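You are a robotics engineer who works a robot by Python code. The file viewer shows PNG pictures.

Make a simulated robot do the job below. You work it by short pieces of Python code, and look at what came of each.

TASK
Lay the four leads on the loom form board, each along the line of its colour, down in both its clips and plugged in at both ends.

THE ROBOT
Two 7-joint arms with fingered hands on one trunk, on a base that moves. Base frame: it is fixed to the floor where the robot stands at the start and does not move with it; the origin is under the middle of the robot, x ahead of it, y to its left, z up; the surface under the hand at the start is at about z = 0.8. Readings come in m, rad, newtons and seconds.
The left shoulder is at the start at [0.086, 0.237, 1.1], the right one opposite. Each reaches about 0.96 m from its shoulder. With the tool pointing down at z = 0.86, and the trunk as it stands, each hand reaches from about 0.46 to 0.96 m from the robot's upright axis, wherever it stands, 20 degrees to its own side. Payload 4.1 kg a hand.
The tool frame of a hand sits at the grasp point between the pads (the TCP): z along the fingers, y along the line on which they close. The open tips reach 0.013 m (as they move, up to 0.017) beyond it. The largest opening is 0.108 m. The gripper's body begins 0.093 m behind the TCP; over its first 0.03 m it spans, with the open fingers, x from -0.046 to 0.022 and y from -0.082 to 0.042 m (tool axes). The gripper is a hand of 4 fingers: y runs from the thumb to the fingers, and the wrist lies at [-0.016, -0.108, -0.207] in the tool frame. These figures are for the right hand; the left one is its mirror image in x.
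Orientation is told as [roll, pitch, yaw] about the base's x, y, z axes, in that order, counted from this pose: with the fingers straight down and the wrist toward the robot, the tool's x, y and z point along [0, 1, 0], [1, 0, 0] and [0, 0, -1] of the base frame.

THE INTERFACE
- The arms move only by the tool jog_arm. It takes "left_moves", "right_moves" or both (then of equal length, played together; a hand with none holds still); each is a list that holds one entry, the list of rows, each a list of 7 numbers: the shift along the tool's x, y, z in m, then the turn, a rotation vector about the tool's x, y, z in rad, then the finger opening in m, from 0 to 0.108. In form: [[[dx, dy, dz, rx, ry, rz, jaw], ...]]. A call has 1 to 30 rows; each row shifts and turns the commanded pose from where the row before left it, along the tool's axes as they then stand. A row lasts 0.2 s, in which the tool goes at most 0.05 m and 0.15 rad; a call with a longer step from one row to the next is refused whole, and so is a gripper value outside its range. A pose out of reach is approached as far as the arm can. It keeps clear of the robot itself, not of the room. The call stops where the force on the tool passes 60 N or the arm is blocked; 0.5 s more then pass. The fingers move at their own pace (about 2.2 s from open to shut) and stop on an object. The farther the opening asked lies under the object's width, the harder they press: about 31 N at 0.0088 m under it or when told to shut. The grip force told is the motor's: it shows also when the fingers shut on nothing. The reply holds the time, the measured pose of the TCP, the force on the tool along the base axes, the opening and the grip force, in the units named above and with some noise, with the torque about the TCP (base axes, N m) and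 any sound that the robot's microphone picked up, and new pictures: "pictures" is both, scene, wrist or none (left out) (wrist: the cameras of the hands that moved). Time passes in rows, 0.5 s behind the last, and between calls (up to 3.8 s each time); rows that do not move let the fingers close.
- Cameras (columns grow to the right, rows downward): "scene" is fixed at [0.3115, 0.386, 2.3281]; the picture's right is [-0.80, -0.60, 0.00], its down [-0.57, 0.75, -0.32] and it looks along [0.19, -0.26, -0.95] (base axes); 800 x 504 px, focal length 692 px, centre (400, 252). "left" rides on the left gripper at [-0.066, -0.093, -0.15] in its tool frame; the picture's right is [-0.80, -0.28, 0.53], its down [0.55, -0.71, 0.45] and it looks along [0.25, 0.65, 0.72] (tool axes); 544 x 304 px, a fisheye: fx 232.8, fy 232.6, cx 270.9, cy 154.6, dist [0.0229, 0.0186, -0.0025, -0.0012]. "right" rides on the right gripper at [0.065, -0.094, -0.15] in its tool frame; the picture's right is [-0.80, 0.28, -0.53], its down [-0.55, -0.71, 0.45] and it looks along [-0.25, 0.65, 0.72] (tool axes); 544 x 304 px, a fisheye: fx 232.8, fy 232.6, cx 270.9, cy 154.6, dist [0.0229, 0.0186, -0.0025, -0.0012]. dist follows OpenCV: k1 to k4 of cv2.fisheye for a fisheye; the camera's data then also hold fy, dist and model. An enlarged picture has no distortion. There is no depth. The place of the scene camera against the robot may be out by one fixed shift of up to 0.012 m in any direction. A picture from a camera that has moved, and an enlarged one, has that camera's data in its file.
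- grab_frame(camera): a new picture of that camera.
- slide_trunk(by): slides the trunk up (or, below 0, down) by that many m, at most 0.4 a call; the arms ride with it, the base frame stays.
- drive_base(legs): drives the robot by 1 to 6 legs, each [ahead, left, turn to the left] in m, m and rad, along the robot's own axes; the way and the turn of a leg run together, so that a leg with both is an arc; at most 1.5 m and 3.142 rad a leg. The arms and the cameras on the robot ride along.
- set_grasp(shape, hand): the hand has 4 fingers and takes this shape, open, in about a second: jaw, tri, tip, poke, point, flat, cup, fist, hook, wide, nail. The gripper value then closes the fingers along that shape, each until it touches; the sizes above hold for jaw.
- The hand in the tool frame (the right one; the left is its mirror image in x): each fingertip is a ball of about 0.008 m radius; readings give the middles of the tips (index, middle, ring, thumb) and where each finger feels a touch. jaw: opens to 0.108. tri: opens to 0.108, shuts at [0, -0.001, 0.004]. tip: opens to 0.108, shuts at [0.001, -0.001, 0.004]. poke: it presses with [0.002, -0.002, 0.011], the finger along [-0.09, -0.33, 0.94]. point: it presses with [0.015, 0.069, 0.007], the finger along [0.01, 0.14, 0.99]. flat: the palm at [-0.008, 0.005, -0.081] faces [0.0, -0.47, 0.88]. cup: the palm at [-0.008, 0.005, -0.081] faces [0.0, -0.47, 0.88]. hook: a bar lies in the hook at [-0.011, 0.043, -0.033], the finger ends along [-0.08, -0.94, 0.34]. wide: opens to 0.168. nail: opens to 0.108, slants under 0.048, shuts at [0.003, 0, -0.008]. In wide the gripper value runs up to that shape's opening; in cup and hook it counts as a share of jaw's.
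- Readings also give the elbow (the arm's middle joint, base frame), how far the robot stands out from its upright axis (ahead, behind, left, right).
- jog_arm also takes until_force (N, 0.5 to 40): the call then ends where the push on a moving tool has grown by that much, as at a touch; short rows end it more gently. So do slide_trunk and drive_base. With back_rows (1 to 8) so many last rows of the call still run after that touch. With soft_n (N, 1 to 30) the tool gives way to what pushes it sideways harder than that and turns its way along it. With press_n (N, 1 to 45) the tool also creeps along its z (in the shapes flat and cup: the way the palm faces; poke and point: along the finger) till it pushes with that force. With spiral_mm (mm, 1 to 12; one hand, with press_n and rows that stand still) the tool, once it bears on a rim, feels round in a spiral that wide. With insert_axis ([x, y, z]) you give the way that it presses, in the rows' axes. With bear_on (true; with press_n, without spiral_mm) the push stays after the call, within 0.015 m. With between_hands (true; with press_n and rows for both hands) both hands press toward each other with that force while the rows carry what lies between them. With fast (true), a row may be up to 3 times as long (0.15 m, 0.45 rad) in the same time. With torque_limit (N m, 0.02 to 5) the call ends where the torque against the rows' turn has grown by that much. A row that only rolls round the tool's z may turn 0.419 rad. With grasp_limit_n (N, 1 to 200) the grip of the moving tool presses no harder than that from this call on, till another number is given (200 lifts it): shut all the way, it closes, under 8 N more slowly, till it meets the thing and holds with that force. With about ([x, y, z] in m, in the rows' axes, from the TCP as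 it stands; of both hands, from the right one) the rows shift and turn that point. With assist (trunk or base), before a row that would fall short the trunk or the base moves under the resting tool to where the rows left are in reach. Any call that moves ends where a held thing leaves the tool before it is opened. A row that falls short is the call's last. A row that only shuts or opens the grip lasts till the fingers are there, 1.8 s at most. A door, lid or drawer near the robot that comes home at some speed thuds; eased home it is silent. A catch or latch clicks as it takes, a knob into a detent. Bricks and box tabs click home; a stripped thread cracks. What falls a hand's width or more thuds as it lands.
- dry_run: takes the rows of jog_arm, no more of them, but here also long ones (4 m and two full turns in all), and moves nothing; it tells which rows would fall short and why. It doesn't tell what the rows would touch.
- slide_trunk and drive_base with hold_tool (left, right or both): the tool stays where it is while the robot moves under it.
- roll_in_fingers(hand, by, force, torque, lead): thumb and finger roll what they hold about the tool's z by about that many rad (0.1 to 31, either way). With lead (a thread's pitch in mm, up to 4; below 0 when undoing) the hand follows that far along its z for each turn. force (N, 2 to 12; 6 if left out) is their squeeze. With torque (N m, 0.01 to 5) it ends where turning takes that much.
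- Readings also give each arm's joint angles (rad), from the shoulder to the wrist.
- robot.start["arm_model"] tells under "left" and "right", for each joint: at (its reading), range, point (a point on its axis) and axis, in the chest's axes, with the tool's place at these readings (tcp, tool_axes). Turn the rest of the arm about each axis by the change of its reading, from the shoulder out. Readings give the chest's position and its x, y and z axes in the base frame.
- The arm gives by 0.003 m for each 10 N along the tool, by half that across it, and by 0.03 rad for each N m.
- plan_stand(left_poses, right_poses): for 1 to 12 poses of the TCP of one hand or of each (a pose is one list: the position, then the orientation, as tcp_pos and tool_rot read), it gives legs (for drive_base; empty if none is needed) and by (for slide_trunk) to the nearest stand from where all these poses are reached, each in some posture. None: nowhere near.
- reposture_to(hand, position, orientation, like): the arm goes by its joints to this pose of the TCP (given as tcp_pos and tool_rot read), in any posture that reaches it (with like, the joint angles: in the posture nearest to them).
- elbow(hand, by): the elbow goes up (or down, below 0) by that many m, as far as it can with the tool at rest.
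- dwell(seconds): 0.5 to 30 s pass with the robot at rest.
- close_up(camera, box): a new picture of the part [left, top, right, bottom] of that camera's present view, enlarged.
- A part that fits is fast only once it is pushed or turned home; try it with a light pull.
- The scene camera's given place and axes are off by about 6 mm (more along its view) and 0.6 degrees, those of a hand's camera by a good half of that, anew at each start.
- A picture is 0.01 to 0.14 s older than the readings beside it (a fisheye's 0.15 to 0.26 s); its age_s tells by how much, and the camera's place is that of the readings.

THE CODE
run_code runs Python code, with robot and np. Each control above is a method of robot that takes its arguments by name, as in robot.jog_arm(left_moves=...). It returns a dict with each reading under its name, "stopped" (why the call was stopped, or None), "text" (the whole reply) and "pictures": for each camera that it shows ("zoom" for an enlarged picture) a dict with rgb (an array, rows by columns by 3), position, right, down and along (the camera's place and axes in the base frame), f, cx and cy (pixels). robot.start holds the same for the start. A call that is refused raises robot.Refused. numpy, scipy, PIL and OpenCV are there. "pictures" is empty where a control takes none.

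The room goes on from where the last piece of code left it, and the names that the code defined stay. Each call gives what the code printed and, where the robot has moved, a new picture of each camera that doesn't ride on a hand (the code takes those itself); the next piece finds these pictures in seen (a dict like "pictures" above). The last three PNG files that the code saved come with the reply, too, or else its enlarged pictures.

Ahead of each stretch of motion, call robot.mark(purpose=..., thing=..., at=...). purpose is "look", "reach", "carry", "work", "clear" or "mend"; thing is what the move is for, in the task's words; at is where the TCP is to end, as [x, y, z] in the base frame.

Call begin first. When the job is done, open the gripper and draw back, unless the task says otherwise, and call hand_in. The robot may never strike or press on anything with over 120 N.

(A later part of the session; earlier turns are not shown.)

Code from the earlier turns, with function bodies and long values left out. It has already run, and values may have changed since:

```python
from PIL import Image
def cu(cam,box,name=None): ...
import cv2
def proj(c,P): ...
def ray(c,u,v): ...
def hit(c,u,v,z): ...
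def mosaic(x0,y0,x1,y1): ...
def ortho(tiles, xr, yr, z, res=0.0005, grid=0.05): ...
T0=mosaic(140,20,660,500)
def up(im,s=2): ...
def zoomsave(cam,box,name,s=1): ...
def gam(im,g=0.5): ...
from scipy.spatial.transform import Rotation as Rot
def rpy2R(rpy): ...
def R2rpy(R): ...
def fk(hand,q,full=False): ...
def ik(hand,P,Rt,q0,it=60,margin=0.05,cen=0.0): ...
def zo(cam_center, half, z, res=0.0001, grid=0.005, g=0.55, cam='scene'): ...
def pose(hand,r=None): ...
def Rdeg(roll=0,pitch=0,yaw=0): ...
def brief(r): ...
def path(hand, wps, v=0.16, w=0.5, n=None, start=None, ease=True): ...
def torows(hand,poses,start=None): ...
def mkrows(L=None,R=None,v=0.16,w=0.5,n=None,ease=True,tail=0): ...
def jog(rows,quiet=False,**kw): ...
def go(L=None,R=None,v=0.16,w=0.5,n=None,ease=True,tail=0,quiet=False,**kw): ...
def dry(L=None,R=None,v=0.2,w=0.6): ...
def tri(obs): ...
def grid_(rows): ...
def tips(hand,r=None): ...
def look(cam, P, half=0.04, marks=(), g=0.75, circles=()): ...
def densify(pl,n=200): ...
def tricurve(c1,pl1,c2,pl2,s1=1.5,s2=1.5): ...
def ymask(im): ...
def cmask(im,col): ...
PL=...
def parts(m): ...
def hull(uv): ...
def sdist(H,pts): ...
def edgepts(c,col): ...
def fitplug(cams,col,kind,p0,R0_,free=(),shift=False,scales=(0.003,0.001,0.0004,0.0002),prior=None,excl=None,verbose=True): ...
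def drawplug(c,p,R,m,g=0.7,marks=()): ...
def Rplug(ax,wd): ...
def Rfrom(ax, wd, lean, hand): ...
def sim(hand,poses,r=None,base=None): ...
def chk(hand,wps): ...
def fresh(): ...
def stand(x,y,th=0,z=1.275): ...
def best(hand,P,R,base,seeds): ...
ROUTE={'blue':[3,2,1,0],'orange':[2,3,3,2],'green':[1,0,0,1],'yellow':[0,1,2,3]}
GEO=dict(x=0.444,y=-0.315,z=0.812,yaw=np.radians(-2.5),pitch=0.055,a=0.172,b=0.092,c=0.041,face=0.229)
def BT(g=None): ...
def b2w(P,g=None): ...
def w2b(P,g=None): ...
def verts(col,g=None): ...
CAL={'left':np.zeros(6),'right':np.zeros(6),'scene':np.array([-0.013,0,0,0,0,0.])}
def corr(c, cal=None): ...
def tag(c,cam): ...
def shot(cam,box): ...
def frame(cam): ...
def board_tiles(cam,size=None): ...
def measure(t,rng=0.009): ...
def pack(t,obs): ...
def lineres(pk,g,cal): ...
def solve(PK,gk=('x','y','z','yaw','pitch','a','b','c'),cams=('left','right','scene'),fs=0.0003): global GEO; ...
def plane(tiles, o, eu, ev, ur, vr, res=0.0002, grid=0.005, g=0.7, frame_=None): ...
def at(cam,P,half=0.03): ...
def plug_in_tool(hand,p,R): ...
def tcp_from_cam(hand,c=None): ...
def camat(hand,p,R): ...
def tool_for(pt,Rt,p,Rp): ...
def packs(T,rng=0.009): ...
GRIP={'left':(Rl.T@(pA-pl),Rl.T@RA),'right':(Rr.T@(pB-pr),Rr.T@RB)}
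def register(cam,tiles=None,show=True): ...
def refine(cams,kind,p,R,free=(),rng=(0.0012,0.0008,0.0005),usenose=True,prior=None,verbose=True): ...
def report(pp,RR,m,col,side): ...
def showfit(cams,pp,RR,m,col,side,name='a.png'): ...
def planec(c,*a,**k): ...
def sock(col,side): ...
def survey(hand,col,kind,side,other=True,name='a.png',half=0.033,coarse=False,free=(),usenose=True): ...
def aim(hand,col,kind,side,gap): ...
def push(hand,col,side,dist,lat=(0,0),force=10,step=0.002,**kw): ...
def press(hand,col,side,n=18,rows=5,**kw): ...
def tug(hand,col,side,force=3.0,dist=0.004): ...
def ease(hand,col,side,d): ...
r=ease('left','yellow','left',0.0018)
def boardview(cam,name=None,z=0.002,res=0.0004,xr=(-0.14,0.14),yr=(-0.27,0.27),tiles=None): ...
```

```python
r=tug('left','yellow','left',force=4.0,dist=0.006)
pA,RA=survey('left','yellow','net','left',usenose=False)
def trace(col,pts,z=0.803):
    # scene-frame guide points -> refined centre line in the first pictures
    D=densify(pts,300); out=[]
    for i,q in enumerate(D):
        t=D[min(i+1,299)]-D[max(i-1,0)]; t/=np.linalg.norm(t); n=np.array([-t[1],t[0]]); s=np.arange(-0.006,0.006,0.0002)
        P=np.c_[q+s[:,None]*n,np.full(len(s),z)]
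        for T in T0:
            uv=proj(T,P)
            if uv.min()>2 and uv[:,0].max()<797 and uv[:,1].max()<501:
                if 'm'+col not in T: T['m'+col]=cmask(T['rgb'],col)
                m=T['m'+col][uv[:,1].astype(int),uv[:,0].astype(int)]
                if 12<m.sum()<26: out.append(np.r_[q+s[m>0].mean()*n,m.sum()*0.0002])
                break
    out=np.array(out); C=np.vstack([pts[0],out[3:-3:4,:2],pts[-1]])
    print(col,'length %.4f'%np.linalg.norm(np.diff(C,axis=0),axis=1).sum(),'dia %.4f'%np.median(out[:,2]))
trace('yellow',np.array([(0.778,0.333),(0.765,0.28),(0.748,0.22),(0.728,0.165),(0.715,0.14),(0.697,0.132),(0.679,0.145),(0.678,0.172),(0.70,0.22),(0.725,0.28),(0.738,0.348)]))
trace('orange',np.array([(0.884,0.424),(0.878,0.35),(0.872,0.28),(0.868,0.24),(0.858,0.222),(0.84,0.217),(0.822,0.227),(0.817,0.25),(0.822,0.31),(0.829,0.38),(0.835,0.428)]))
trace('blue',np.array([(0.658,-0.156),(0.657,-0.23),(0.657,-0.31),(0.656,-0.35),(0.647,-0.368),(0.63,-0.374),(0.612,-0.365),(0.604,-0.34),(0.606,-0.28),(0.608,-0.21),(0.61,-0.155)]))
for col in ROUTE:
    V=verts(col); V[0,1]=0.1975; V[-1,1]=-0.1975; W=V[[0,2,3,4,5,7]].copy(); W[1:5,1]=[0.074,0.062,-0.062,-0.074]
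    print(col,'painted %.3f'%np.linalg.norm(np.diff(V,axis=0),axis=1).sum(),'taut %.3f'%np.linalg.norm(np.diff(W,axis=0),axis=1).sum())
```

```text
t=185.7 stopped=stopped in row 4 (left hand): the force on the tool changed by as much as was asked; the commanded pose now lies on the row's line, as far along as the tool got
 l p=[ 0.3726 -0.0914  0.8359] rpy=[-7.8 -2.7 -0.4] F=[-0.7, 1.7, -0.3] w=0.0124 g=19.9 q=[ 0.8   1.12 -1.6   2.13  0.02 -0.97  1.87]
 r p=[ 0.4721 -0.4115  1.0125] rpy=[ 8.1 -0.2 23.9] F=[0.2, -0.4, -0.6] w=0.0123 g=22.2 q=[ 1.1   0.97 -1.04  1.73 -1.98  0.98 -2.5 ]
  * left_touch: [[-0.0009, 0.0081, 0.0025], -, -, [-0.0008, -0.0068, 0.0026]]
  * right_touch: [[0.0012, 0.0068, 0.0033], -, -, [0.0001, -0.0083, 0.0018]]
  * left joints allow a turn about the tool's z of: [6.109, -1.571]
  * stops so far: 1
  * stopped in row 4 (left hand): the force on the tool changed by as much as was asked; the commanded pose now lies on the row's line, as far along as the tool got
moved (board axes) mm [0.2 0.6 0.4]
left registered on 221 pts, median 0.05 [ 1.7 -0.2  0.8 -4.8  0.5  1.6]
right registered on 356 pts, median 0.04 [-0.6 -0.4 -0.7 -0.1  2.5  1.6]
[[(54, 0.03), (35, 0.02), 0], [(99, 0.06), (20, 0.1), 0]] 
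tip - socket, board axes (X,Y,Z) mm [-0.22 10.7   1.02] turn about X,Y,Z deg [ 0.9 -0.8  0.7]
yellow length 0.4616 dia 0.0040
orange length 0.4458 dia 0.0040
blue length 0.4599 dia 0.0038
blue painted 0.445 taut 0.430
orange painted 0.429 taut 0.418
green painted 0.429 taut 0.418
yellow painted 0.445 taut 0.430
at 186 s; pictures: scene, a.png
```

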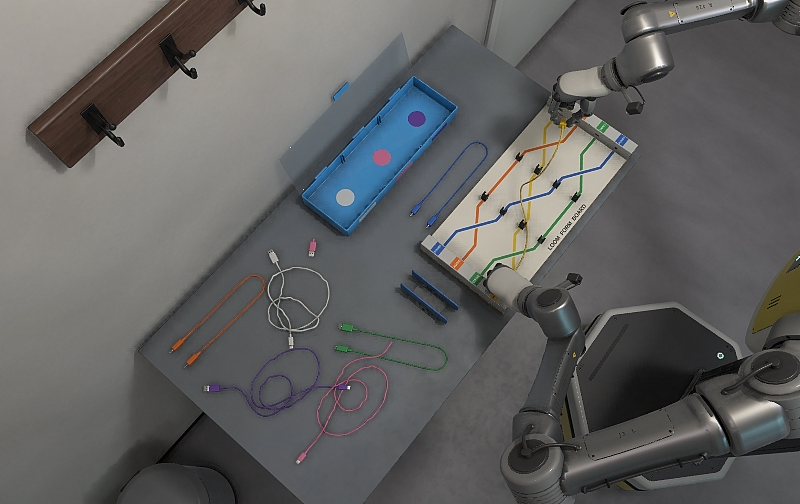

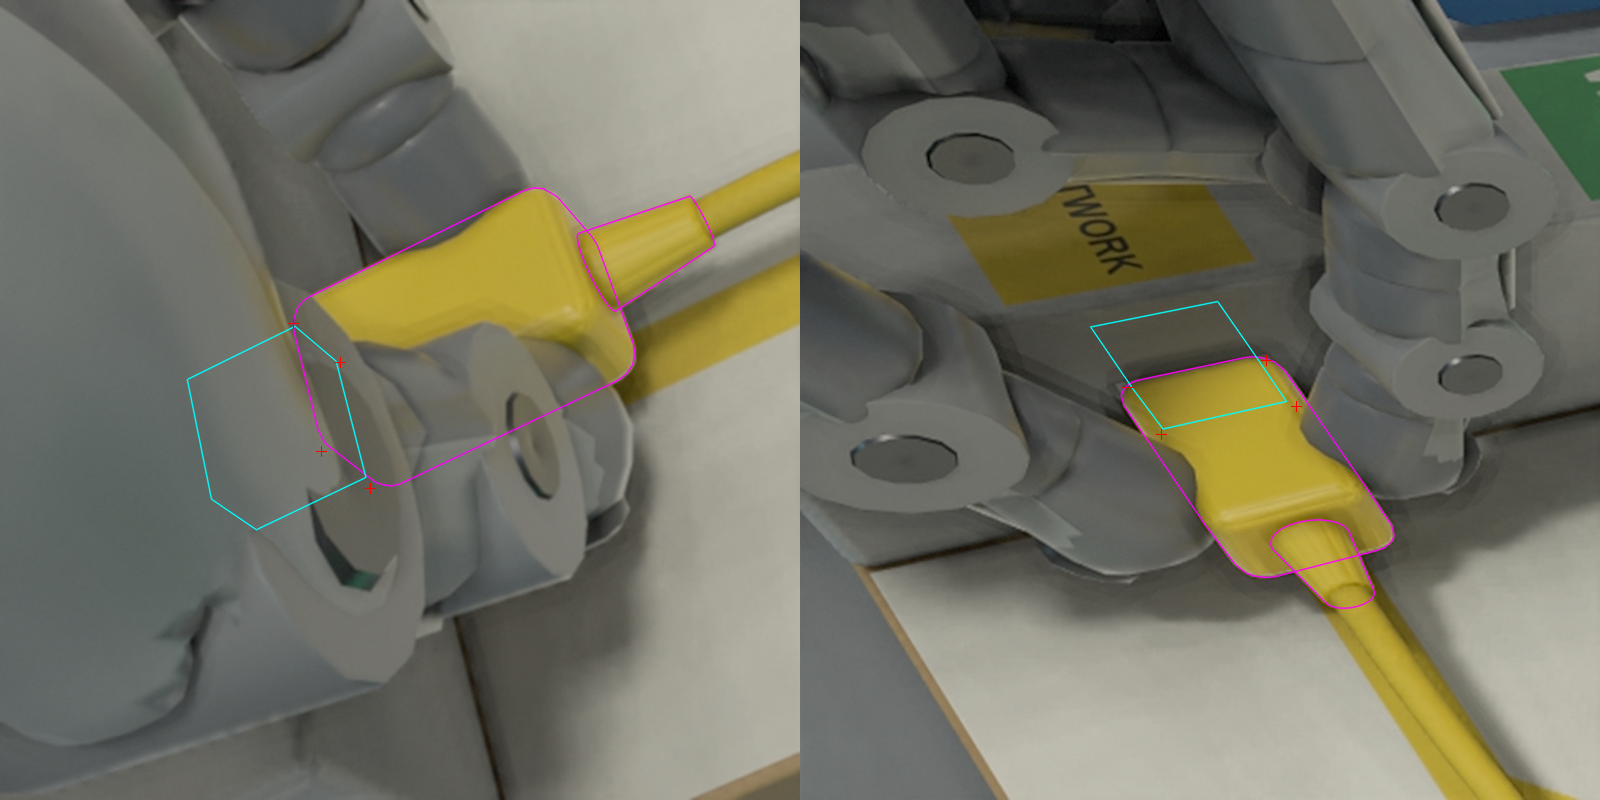

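```python
def bmm(*p): return b2w(np.array(p,float)/1000)
def Rb_(roll=0,pitch=0,yaw=0): return BT()[1]@Rdeg(roll,pitch,yaw)
def paintdist(P,col):
    V=verts(col); A=V[:-1]; B=V[1:]-A; d=P[...,None,:2]-A; t=np.clip((d*B).sum(-1)/(B**2).sum(-1),0,1)
    return np.linalg.norm(d-t[...,None]*B,axis=-1).min(-1)
def views(cams=('left','right','scene')):
    V={}
    for c in cams:
        T=board_tiles(c,110)
        if not T: continue
        k=register(c,T,show=False) if c!='scene' else CAL['scene']; V[c]=[corr(t,k) for t in T]
    return V
def cord(col,V,Ys,xr=(-0.13,0.13),zr=(0.001,0.09),show=True):
    out={}; res=0.0007; X,Z=np.meshgrid(np.arange(*xr,res),np.arange(*zr,res))
    for Y in Ys:
        P=b2w(np.stack([X,np.full_like(X,Y/1000),Z],-1)); yes=np.zeros(X.shape,int); weak=np.zeros(X.shape,int)
        for c,T in V.items():
            m=np.zeros(X.shape,bool)
            for t in T:
                if 'm'+col not in t: t['m'+col]=cmask(t['rgb'],col)
                uv=proj(t,P); h,w=t['rgb'].shape[:2]; ok=(uv[...,0]>=0)&(uv[...,0]<w)&(uv[...,1]>=0)&(uv[...,1]<h)&(((P-t['position'])@t['along'])>0.02)
                m[ok]|=t['m'+col][uv[ok][:,1].astype(int),uv[ok][:,0].astype(int)]>0
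            o=T[0]['position']; H=w2b(o+(P[m]-o)*((GEO['z']-o[2])/(P[m][:,2]-o[2]))[:,None]); pt=np.zeros(X.shape,bool); pt[m]=paintdist(H,col)<0.004
            yes+=m&~pt; weak+=m&pt
        sc=yes+0.4*weak; best_=sc.max(); res_=[]
        if best_>=1.4:
            n,lab,st,ce=cv2.connectedComponentsWithStats((sc>=best_-0.01).astype(np.uint8))
            for i in np.argsort(-st[1:,4])[:2]+1:
                if st[i,4]>=3: res_.append((round((xr[0]+ce[i,0]*res)*1e3,1),round((zr[0]+ce[i,1]*res)*1e3,1),int(st[i,4])))
        out[Y]=res_
        if show: print('Y',Y,'score %.1f'%best_,[tuple(float(a) for a in x) for x in res_])
    return out
def planeV(T,*a,**k):
    c=T[0]; old=CAL[c['cam']]; A=np.array([c['right0'],c['down0'],c['along0']]).T
    if c['cam']!='scene': CAL[c['cam']]=np.r_[A.T@(c['position']-c['position0']),Rot.from_matrix(A.T@np.array([c['right'],c['down'],c['along']]).T).as_rotvec()]
    im=plane(T,*a,**k); CAL[c['cam']]=old; return im
def topviews(V,name='a.png',z=0.014,res=0.0005,xr=(-0.13,0.13),yr=(-0.26,0.26)):
    Image.fromarray(np.vstack([planeV(T,[0,0,z],[0,-1,0],[1,0,0],(-yr[1],-yr[0]),xr,res,0.02,g=0.85) for T in V.values()])).save(name)
robot.mark(purpose='clear',thing='yellow lead plug',at=[float(x) for x in bmm(-80,205,55)])
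r=jog({'left':[[0,0,0,0,0,0,0.026]]},quiet=True); print(r['left_gripper_width'])
Lw=[(bmm(-80,205,50),Rb_(-4,-1,3),0.026),(bmm(-60,115,72),Rb_(0,0,10),0.022)]
Rw=[(bmm(15,-238,150),Rb_(-22,0,8),0.0)]
chk('left',Lw); chk('right',Rw)
robot.mark(purpose='reach',thing='yellow lead at its first clip',at=[float(x) for x in bmm(-52,75,35)])
r=go(Lw,Rw,v=0.09,w=0.4,tail=2)
V=views(); cord('yellow',V,[150,120,100,85,70,50,20,0,-30,-60]); topviews(V)
```

```text
0.03
left min elbow z 1.159 max err 0.0001 min margin 0.31 q [ 1.03  0.79 -1.59  2.15  0.37 -1.48  1.91]
right min elbow z 1.230 max err 0.0001 min margin 0.40 q [ 1.13  1.03 -1.21  1.92 -2.46  1.42 -2.16]
t=190.8 stopped=None
 l p=[ 0.3904 -0.1974  0.8828] rpy=[0.  0.3 7.6] F=[-0.9, 0.1, 0.0] w=0.0232 g=0.0 q=[ 1.02  0.8  -1.58  2.16  0.36 -1.49  1.9 ]
 r p=[ 0.4522 -0.5522  0.9604] rpy=[-22.1   0.1   5.9] F=[0.0, -0.1, 0.6] w=0.0123 g=22.1 q=[ 1.14  1.03 -1.21  1.93 -2.47  1.43 -2.15]
  * right_touch: [[0.0015, 0.0071, 0.0038], -, -, [0.0, -0.0082, 0.0016]]
  * left joints allow a turn about the tool's z of: [6.283, -1.222]
  * right joints allow a turn about the tool's z of: [5.411, -0.698]
  * stops so far: 1
Y 150 score 2.0 [(-78.1, 9.0, 45.0)]
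Y 120 score 2.0 [(-71.9, 12.1, 67.0)]
Y 100 score 1.0 []
Y 85 score 1.0 []
Y 70 score 1.0 []
Y 50 score 1.0 []
Y 20 score 2.4 [(-33.6, 29.9, 17.0)]
Y 0 score 2.4 [(-21.1, 38.0, 29.0)]
Y -30 score 2.4 [(-10.9, 51.6, 41.0)]
Y -60 score 3.0 [(-11.2, 64.5, 28.0)]
at 191 s; pictures: scene, a.png
```

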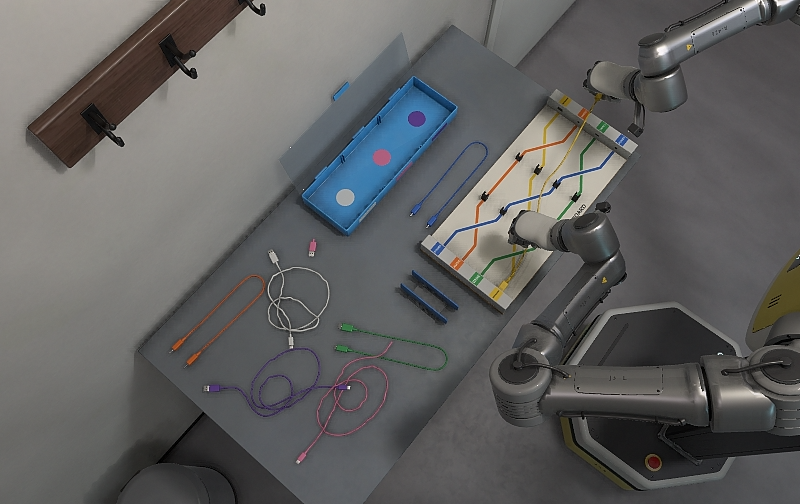

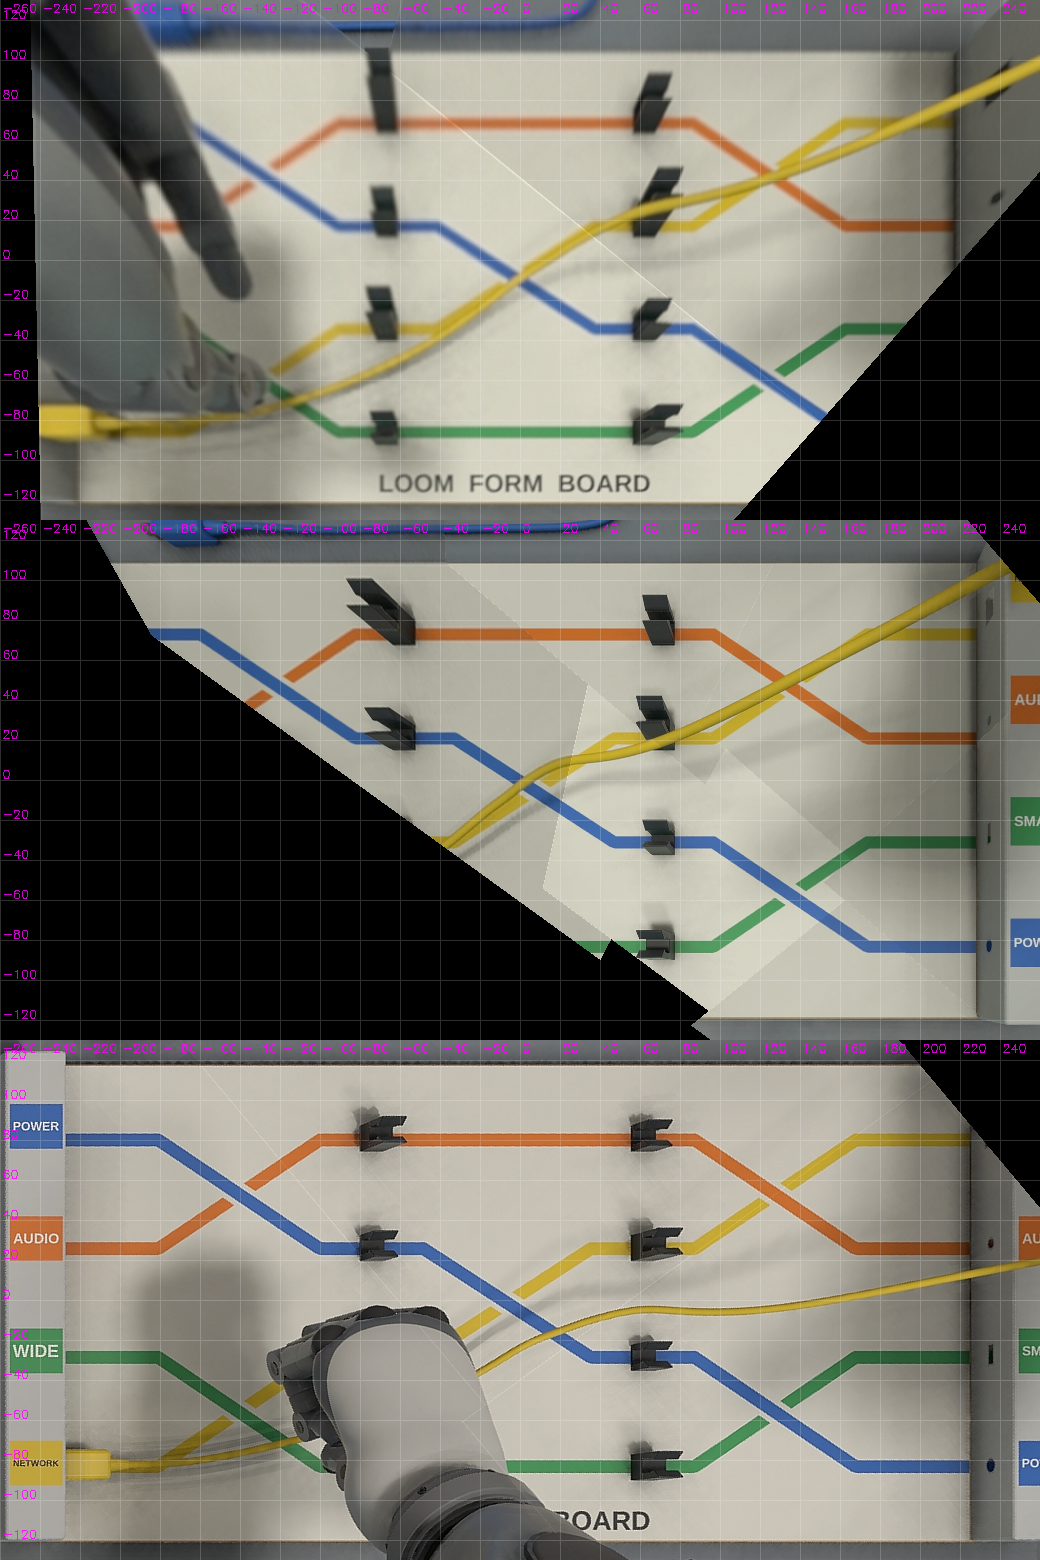

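```python
def relief(hand,kind,p=None,R=None):
    if p is None: p,R=pose(hand)
    m=PL[kind]; return p+R@(GRIP[hand][0]-GRIP[hand][1][:,0]*(m['L']+m['rel'][0]))
def hand_for_relief(hand,kind,P,R):
    return np.array(P)-(relief(hand,kind,np.zeros(3),R))
print((w2b(relief('right','net'))*1e3).round(1))
RR_=Rb_(6,0,12); pR=hand_for_relief('right','net',bmm(10,-205,200),RR_)
Rw=[(pR,RR_,0.0)]; Lw=[(bmm(-56,78,72),Rb_(0,0,15),0.022)]
chk('right',Rw); print(np.linalg.norm(bmm(10,-205,200)-bmm(-82.8,197.5,17)))
r=go(Lw,Rw,v=0.07,w=0.4,tail=2)
V=views(); cord('yellow',V,[150,120,100,85,70,50,20,0,-30,-60]); topviews(V,z=0.035)
```

```text
[  12.3 -219.3  143.7]
right min elbow z 1.245 max err 0.0002 min margin 0.41 q [ 1.02  1.23 -1.05  1.85 -2.03  0.95 -2.32]
0.45178212669383006
t=193.3 stopped=None
 l p=[ 0.3939 -0.2348  0.8834] rpy=[ 0.2 -0.2 12.8] F=[-0.4, -0.3, -0.3] w=0.0232 g=0.0 q=[ 1.04  0.68 -1.57  2.11  0.41 -1.61  1.98]
 r p=[ 0.4537 -0.5399  1.009 ] rpy=[ 6.  -0.1  9.6] F=[-0.6, -0.2, -0.8] w=0.0123 g=22.0 q=[ 1.03  1.24 -1.04  1.87 -2.03  0.96 -2.31]
  * right_touch: [[0.0004, 0.0071, 0.0038], -, -, [0.0003, -0.0075, 0.0023]]
  * left joints allow a turn about the tool's z of: [6.283, -1.047]
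  * right joints allow a turn about the tool's z of: [5.76, -0.349]
  * stops so far: 1
Y 150 score 1.4 [(-78.2, 13.6, 8.0)]
Y 120 score 1.0 []
Y 100 score 1.8 []
Y 85 score 2.0 [(-21.7, 4.9, 103.0)]
Y 70 score 2.0 [(-18.1, 13.3, 407.0)]
Y 50 score 2.0 [(-12.9, 26.3, 629.0)]
Y 20 score 2.0 [(-20.8, 64.7, 479.0)]
Y 0 score 2.0 [(-17.3, 79.0, 198.0)]
Y -30 score 1.8 [(-26.5, 74.4, 67.0)]
Y -60 score 1.4 [(19.6, 70.0, 114.0), (22.5, 82.0, 94.0)]
at 194 s; pictures: scene, a.png
```

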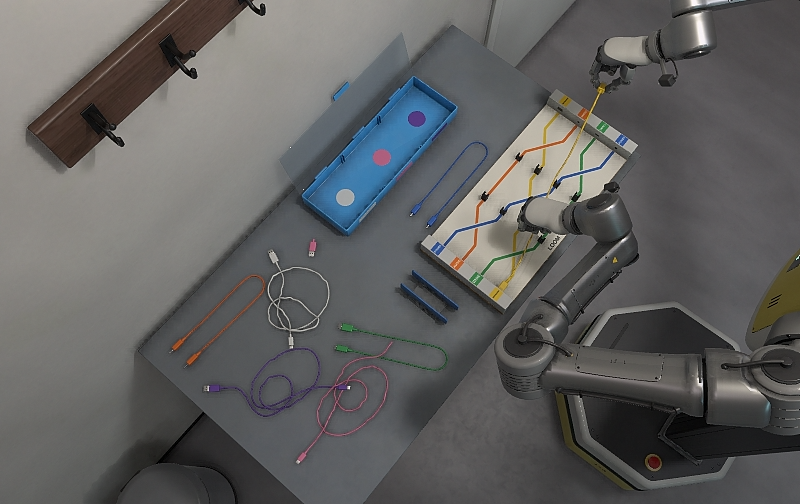

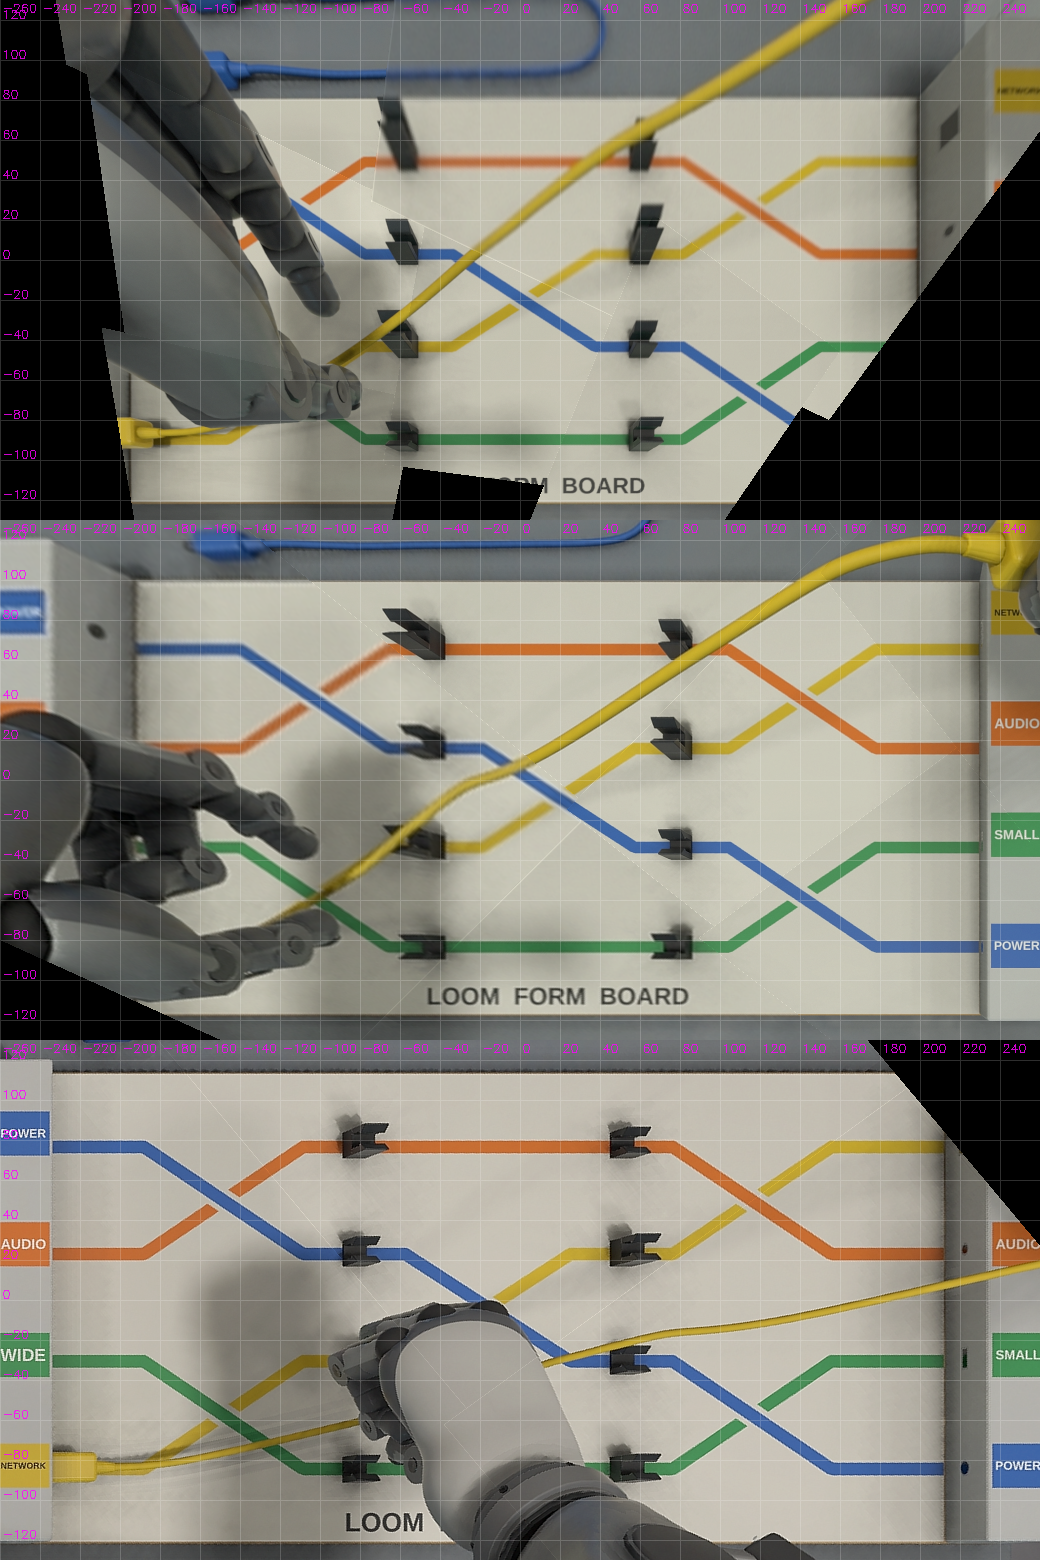

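```python
def tcp_for_pads(P,R): return np.array(P)-R@np.array([0,0,0.0035])
Rp=Rb_(-27,0,16); pC=tcp_for_pads(bmm(-58.5,74,64),Rp)
chk('left',[(pC,Rp,0.016)])
robot.mark(purpose='reach',thing='yellow lead at its first clip',at=[float(x) for x in pC])
rows=mkrows(L=[(pC,Rp,0.016)],v=0.05,w=0.45); rows['left']+=[[0,0,0,0,0,0,0.016],[0,0,0,0,0,0,0.0]]+[[0,0,0,0,0,0,0.0]]*3
r=jog(rows,grasp_limit_n=8); print(r['left_fingertips'])
def pair(P,half=0.04,cams=('left','right'),name='a.png',g=0.7,marks=()):
    ims=[]
    for c in cams:
        z=at(c,P,half); s=760/z['rgb'].shape[0]; im=cv2.resize(gam(z['rgb'],g),None,fx=s,fy=s,interpolation=cv2.INTER_CUBIC)
        for mk in marks:
            u=proj(z,mk)*s; cv2.drawMarker(im,(int(u[0]),int(u[1])),(255,0,0),cv2.MARKER_CROSS,11,1)
        w=im.shape[1]; ims.append(im[:760,max(0,w//2-400):w//2+400])
    Image.fromarray(np.hstack(ims)).save(name)
pair(pC,0.045)
```

```text
left min elbow z 1.106 max err 0.0002 min margin 0.38 q [ 0.8   0.84 -1.47  2.13  0.06 -1.16  2.19]
t=197.0 stopped=None
 l p=[ 0.3886 -0.2363  0.8804] rpy=[-26.9  -0.2  13.7] F=[-0.5, 0.1, 0.1] w=0.0000 g=7.8 q=[ 0.79  0.85 -1.46  2.14  0.05 -1.17  2.18]
 r p=[ 0.4538 -0.5395  1.009 ] rpy=[ 5.9 -0.1  9.6] F=[0.7, 0.6, 0.0] w=0.0123 g=21.6 q=[ 1.03  1.24 -1.04  1.87 -2.03  0.96 -2.31]
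  * right_touch: [[0.0004, 0.007, 0.0041], -, -, [-0.0002, -0.0085, 0.0015]]
  * left joints allow a turn about the tool's z of: [6.283, -1.396]
  * stops so far: 1
[[-0.0027, 0.0027, 0.0032], [0.0104, -0.004, -0.0582], [0.0275, -0.0069, -0.0649], [-0.0023, -0.0052, 0.0029]]
at 198 s; pictures: scene, a.png
```

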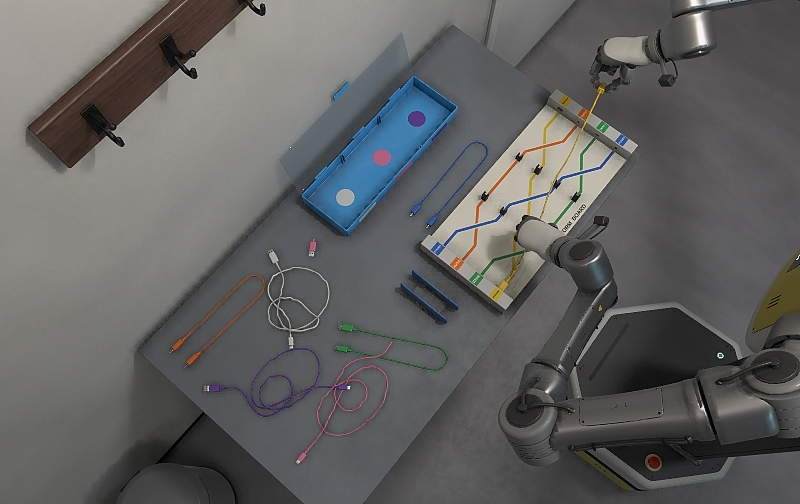

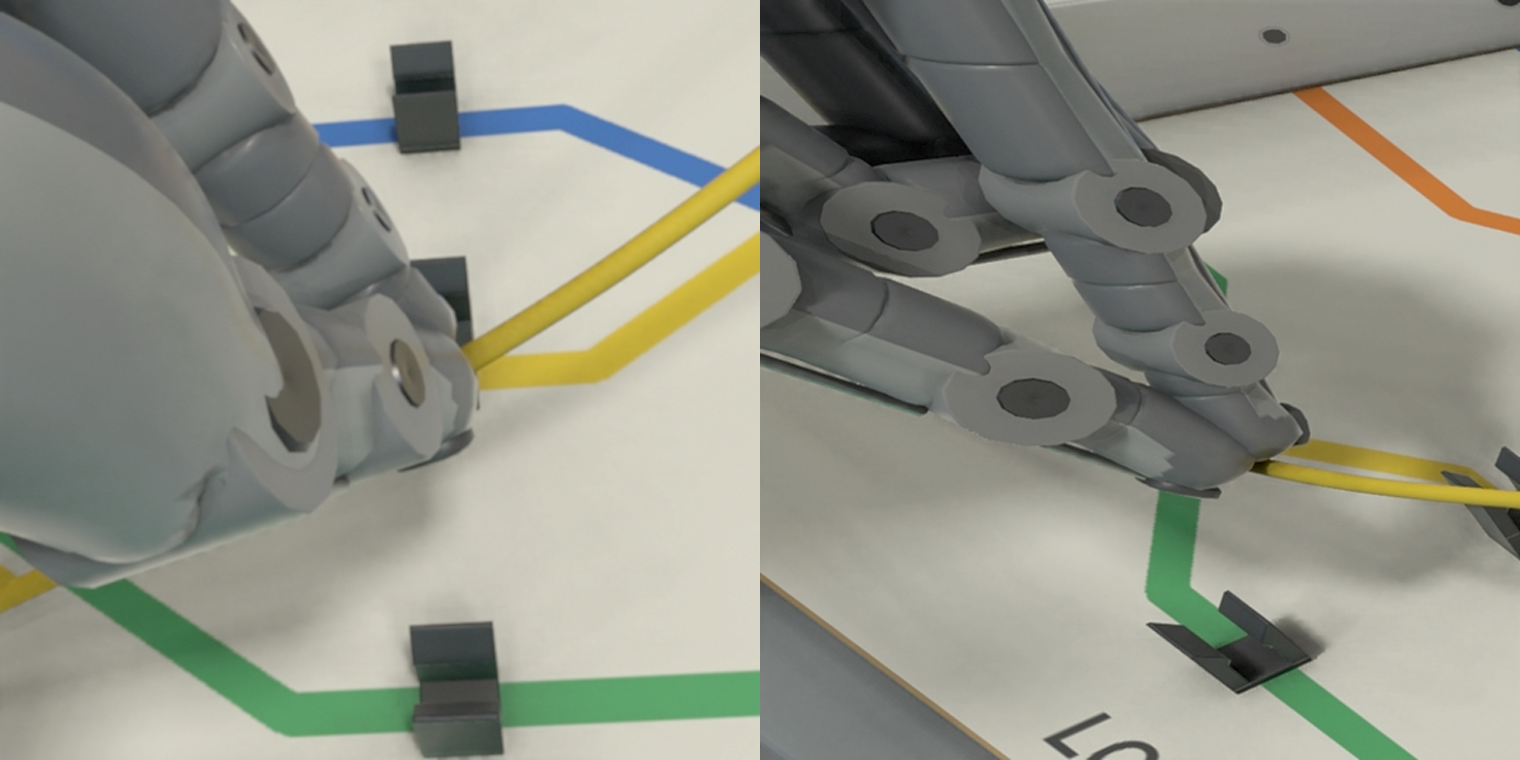

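```python
V=views(); p,R=pose('left')
cl=corr(at('left',pC,0.02),register('left')); cr=corr(at('right',pC,0.02),register('right'))
ims=[]
for c in(cl,cr):
    s=760/c['rgb'].shape[0]; im=cv2.resize(gam(c['rgb'],0.6),None,fx=s,fy=s,interpolation=cv2.INTER_CUBIC)
    for dz,colr in((0.003,(255,0,0)),(0.009,(0,0,255)),(-0.003,(0,160,0))):
        for dx in np.arange(-0.03,0.001,0.005):
            u=proj(c,p+R@[dx,-0.001,dz])*s; cv2.circle(im,(int(u[0]),int(u[1])),2,colr,-1)
    for t in tips('left')[[0,3]]:
        u=proj(c,t)*s; cv2.circle(im,(int(u[0]),int(u[1])),int(c['f']*s*0.008/((t-c['position'])@c['along'])),(0,255,255),1)
    ims.append(im)
Image.fromarray(np.hstack(ims)).save('a.png')
topviews({'scene':V['scene']},'b.png',z=0.064,res=0.0003,xr=(-0.12,0.03),yr=(-0.1,0.24))
```

```text
left registered on 231 pts, median 0.04 [ 1.1 -0.4  0.3 -6.3  2.6  2.3]
right registered on 344 pts, median 0.06 [ 1.4  0.8 -1.2  0.8  0.7  2.4]
at 209 s; pictures: a.png, b.png
```

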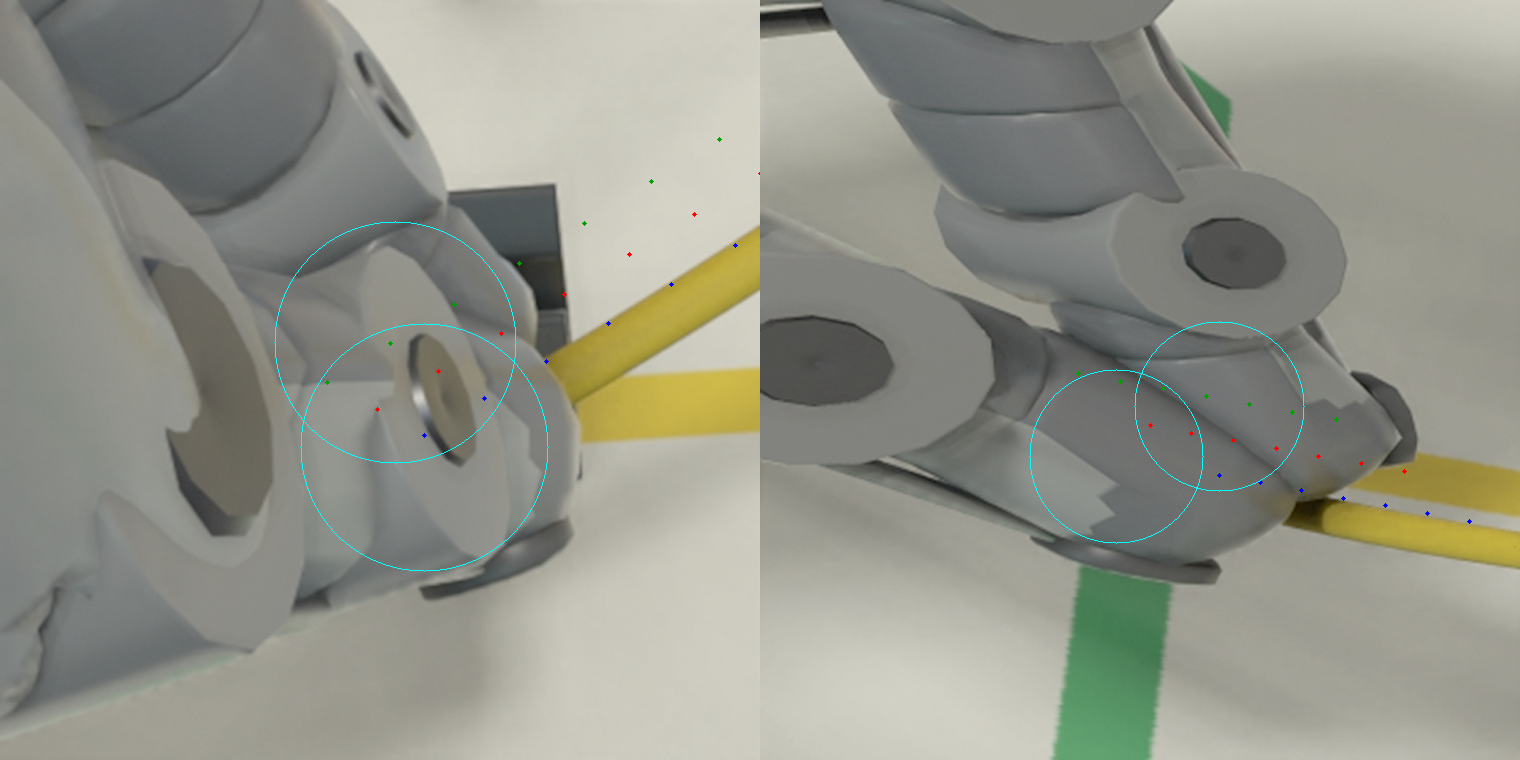

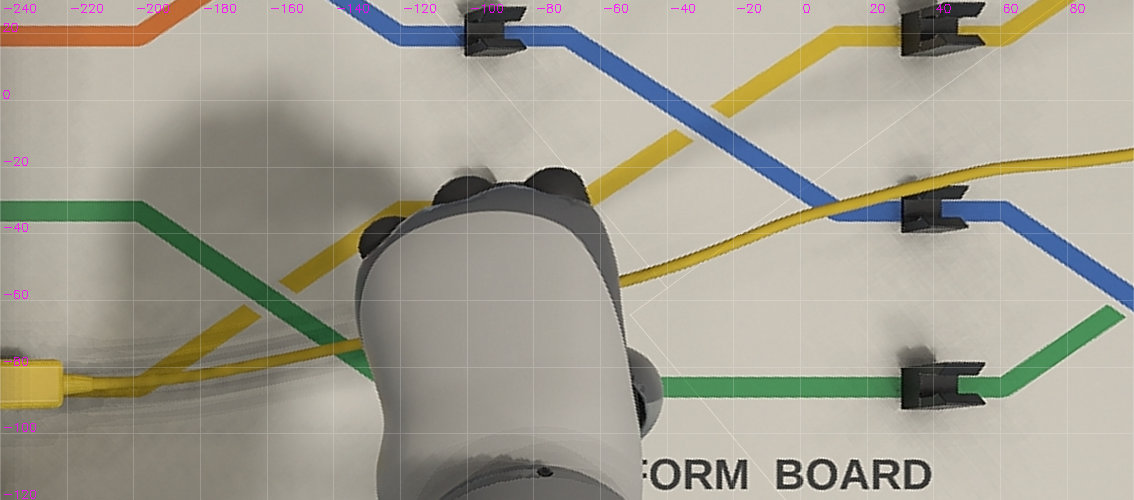

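```python
robot.mark(purpose='mend',thing='yellow lead at its first clip',at=[float(x) for x in pC])
r=jog({'left':[[0,0,0.003,0,0,0,0.012],[0,0,0,0,0,0,0.012]]},grasp_limit_n=2.5); print(r['left_fingertips'])
def padview(hand,name='a.png',half=0.025,other=None):
    p,R=pose(hand); cs=[at(hand,p,half),at(other or {'left':'right','right':'left'}[hand],p,half)]; ims=[]
    for k,c in enumerate(cs):
        s=760/c['rgb'].shape[0]; im=cv2.resize(gam(c['rgb'],0.6),None,fx=s,fy=s,interpolation=cv2.INTER_CUBIC)
        if k==0:
            p,R=tcp_from_cam(hand,c)
            for dz,colr in((0.003,(255,0,0)),(0.009,(0,0,255)),(-0.003,(0,160,0))):
                for dx in np.arange(-0.03,0.031,0.005):
                    u=proj(c,p+R@[dx,-0.0005,dz])*s; cv2.circle(im,(int(u[0]),int(u[1])),2,colr,-1)
        ims.append(im[:760,:800])
    Image.fromarray(np.hstack(ims)).save(name)
padview('left')
```

```text
t=210.4 stopped=None
 l p=[ 0.391  -0.2364  0.878 ] rpy=[-26.9  -0.2  13.7] F=[0.3, -0.4, 0.9] w=0.0115 g=0.0 q=[ 0.79  0.84 -1.48  2.13  0.04 -1.16  2.19]
 r p=[ 0.4537 -0.5395  1.009 ] rpy=[ 5.9 -0.1  9.6] F=[-0.1, 0.2, -0.8] w=0.0122 g=21.7 q=[ 1.03  1.24 -1.04  1.87 -2.04  0.95 -2.31]
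  * right_touch: [[0.0008, 0.0076, 0.0041], -, -, [0.0001, -0.0084, 0.0015]]
  * left joints allow a turn about the tool's z of: [6.283, -1.396]
  * stops so far: 1
[[-0.0004, 0.0131, 0.004], [0.0096, -0.0037, -0.0514], [0.027, -0.0079, -0.0603], [-0.0007, -0.0147, 0.0042]]
at 211 s; pictures: scene, a.png
```

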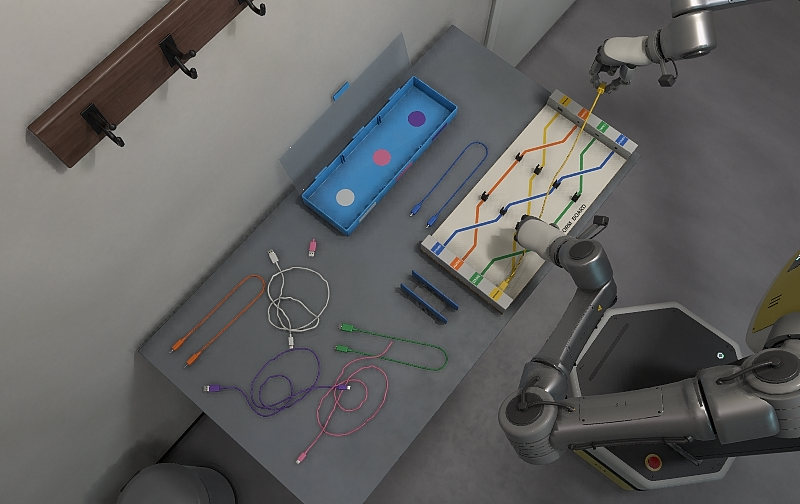

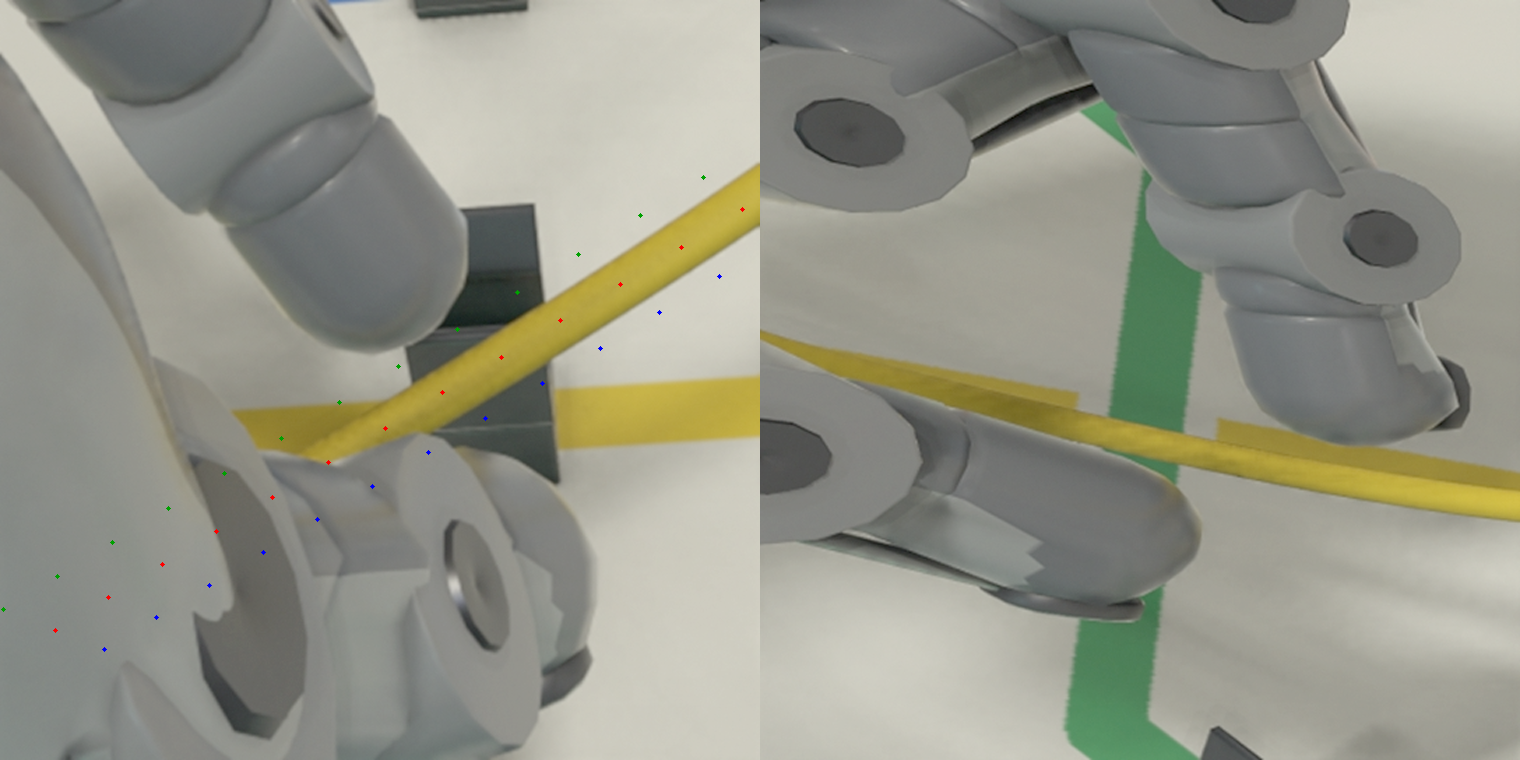

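```python
r=jog({'left':[[0,0,-0.0008,0,0,0,0.012],[0,0,0,0,0,0,0.0]]+[[0,0,0,0,0,0,0.0]]*4},grasp_limit_n=2.5); print(r['left_fingertips'])
padview('left')
```

```text
t=212.9 stopped=None
 l p=[ 0.391  -0.2363  0.878 ] rpy=[-26.9  -0.2  13.7] F=[-0.3, 0.1, 0.8] w=0.0002 g=2.6 q=[ 0.79  0.84 -1.48  2.13  0.04 -1.16  2.19]
 r p=[ 0.4538 -0.5395  1.009 ] rpy=[ 5.9 -0.1  9.6] F=[0.1, 0.7, -0.4] w=0.0115 g=22.1 q=[ 1.03  1.24 -1.04  1.87 -2.04  0.95 -2.31]
  * right_touch: [[0.0012, 0.0075, 0.0038], -, -, [-0.0004, -0.0083, 0.0024]]
  * left joints allow a turn about the tool's z of: [6.283, -1.396]
  * stops so far: 1
[[-0.0018, 0.0033, 0.0041], [0.0106, -0.0043, -0.0563], [0.0266, -0.0069, -0.0645], [-0.0012, -0.006, 0.0044]]
at 214 s; pictures: scene, a.png
```

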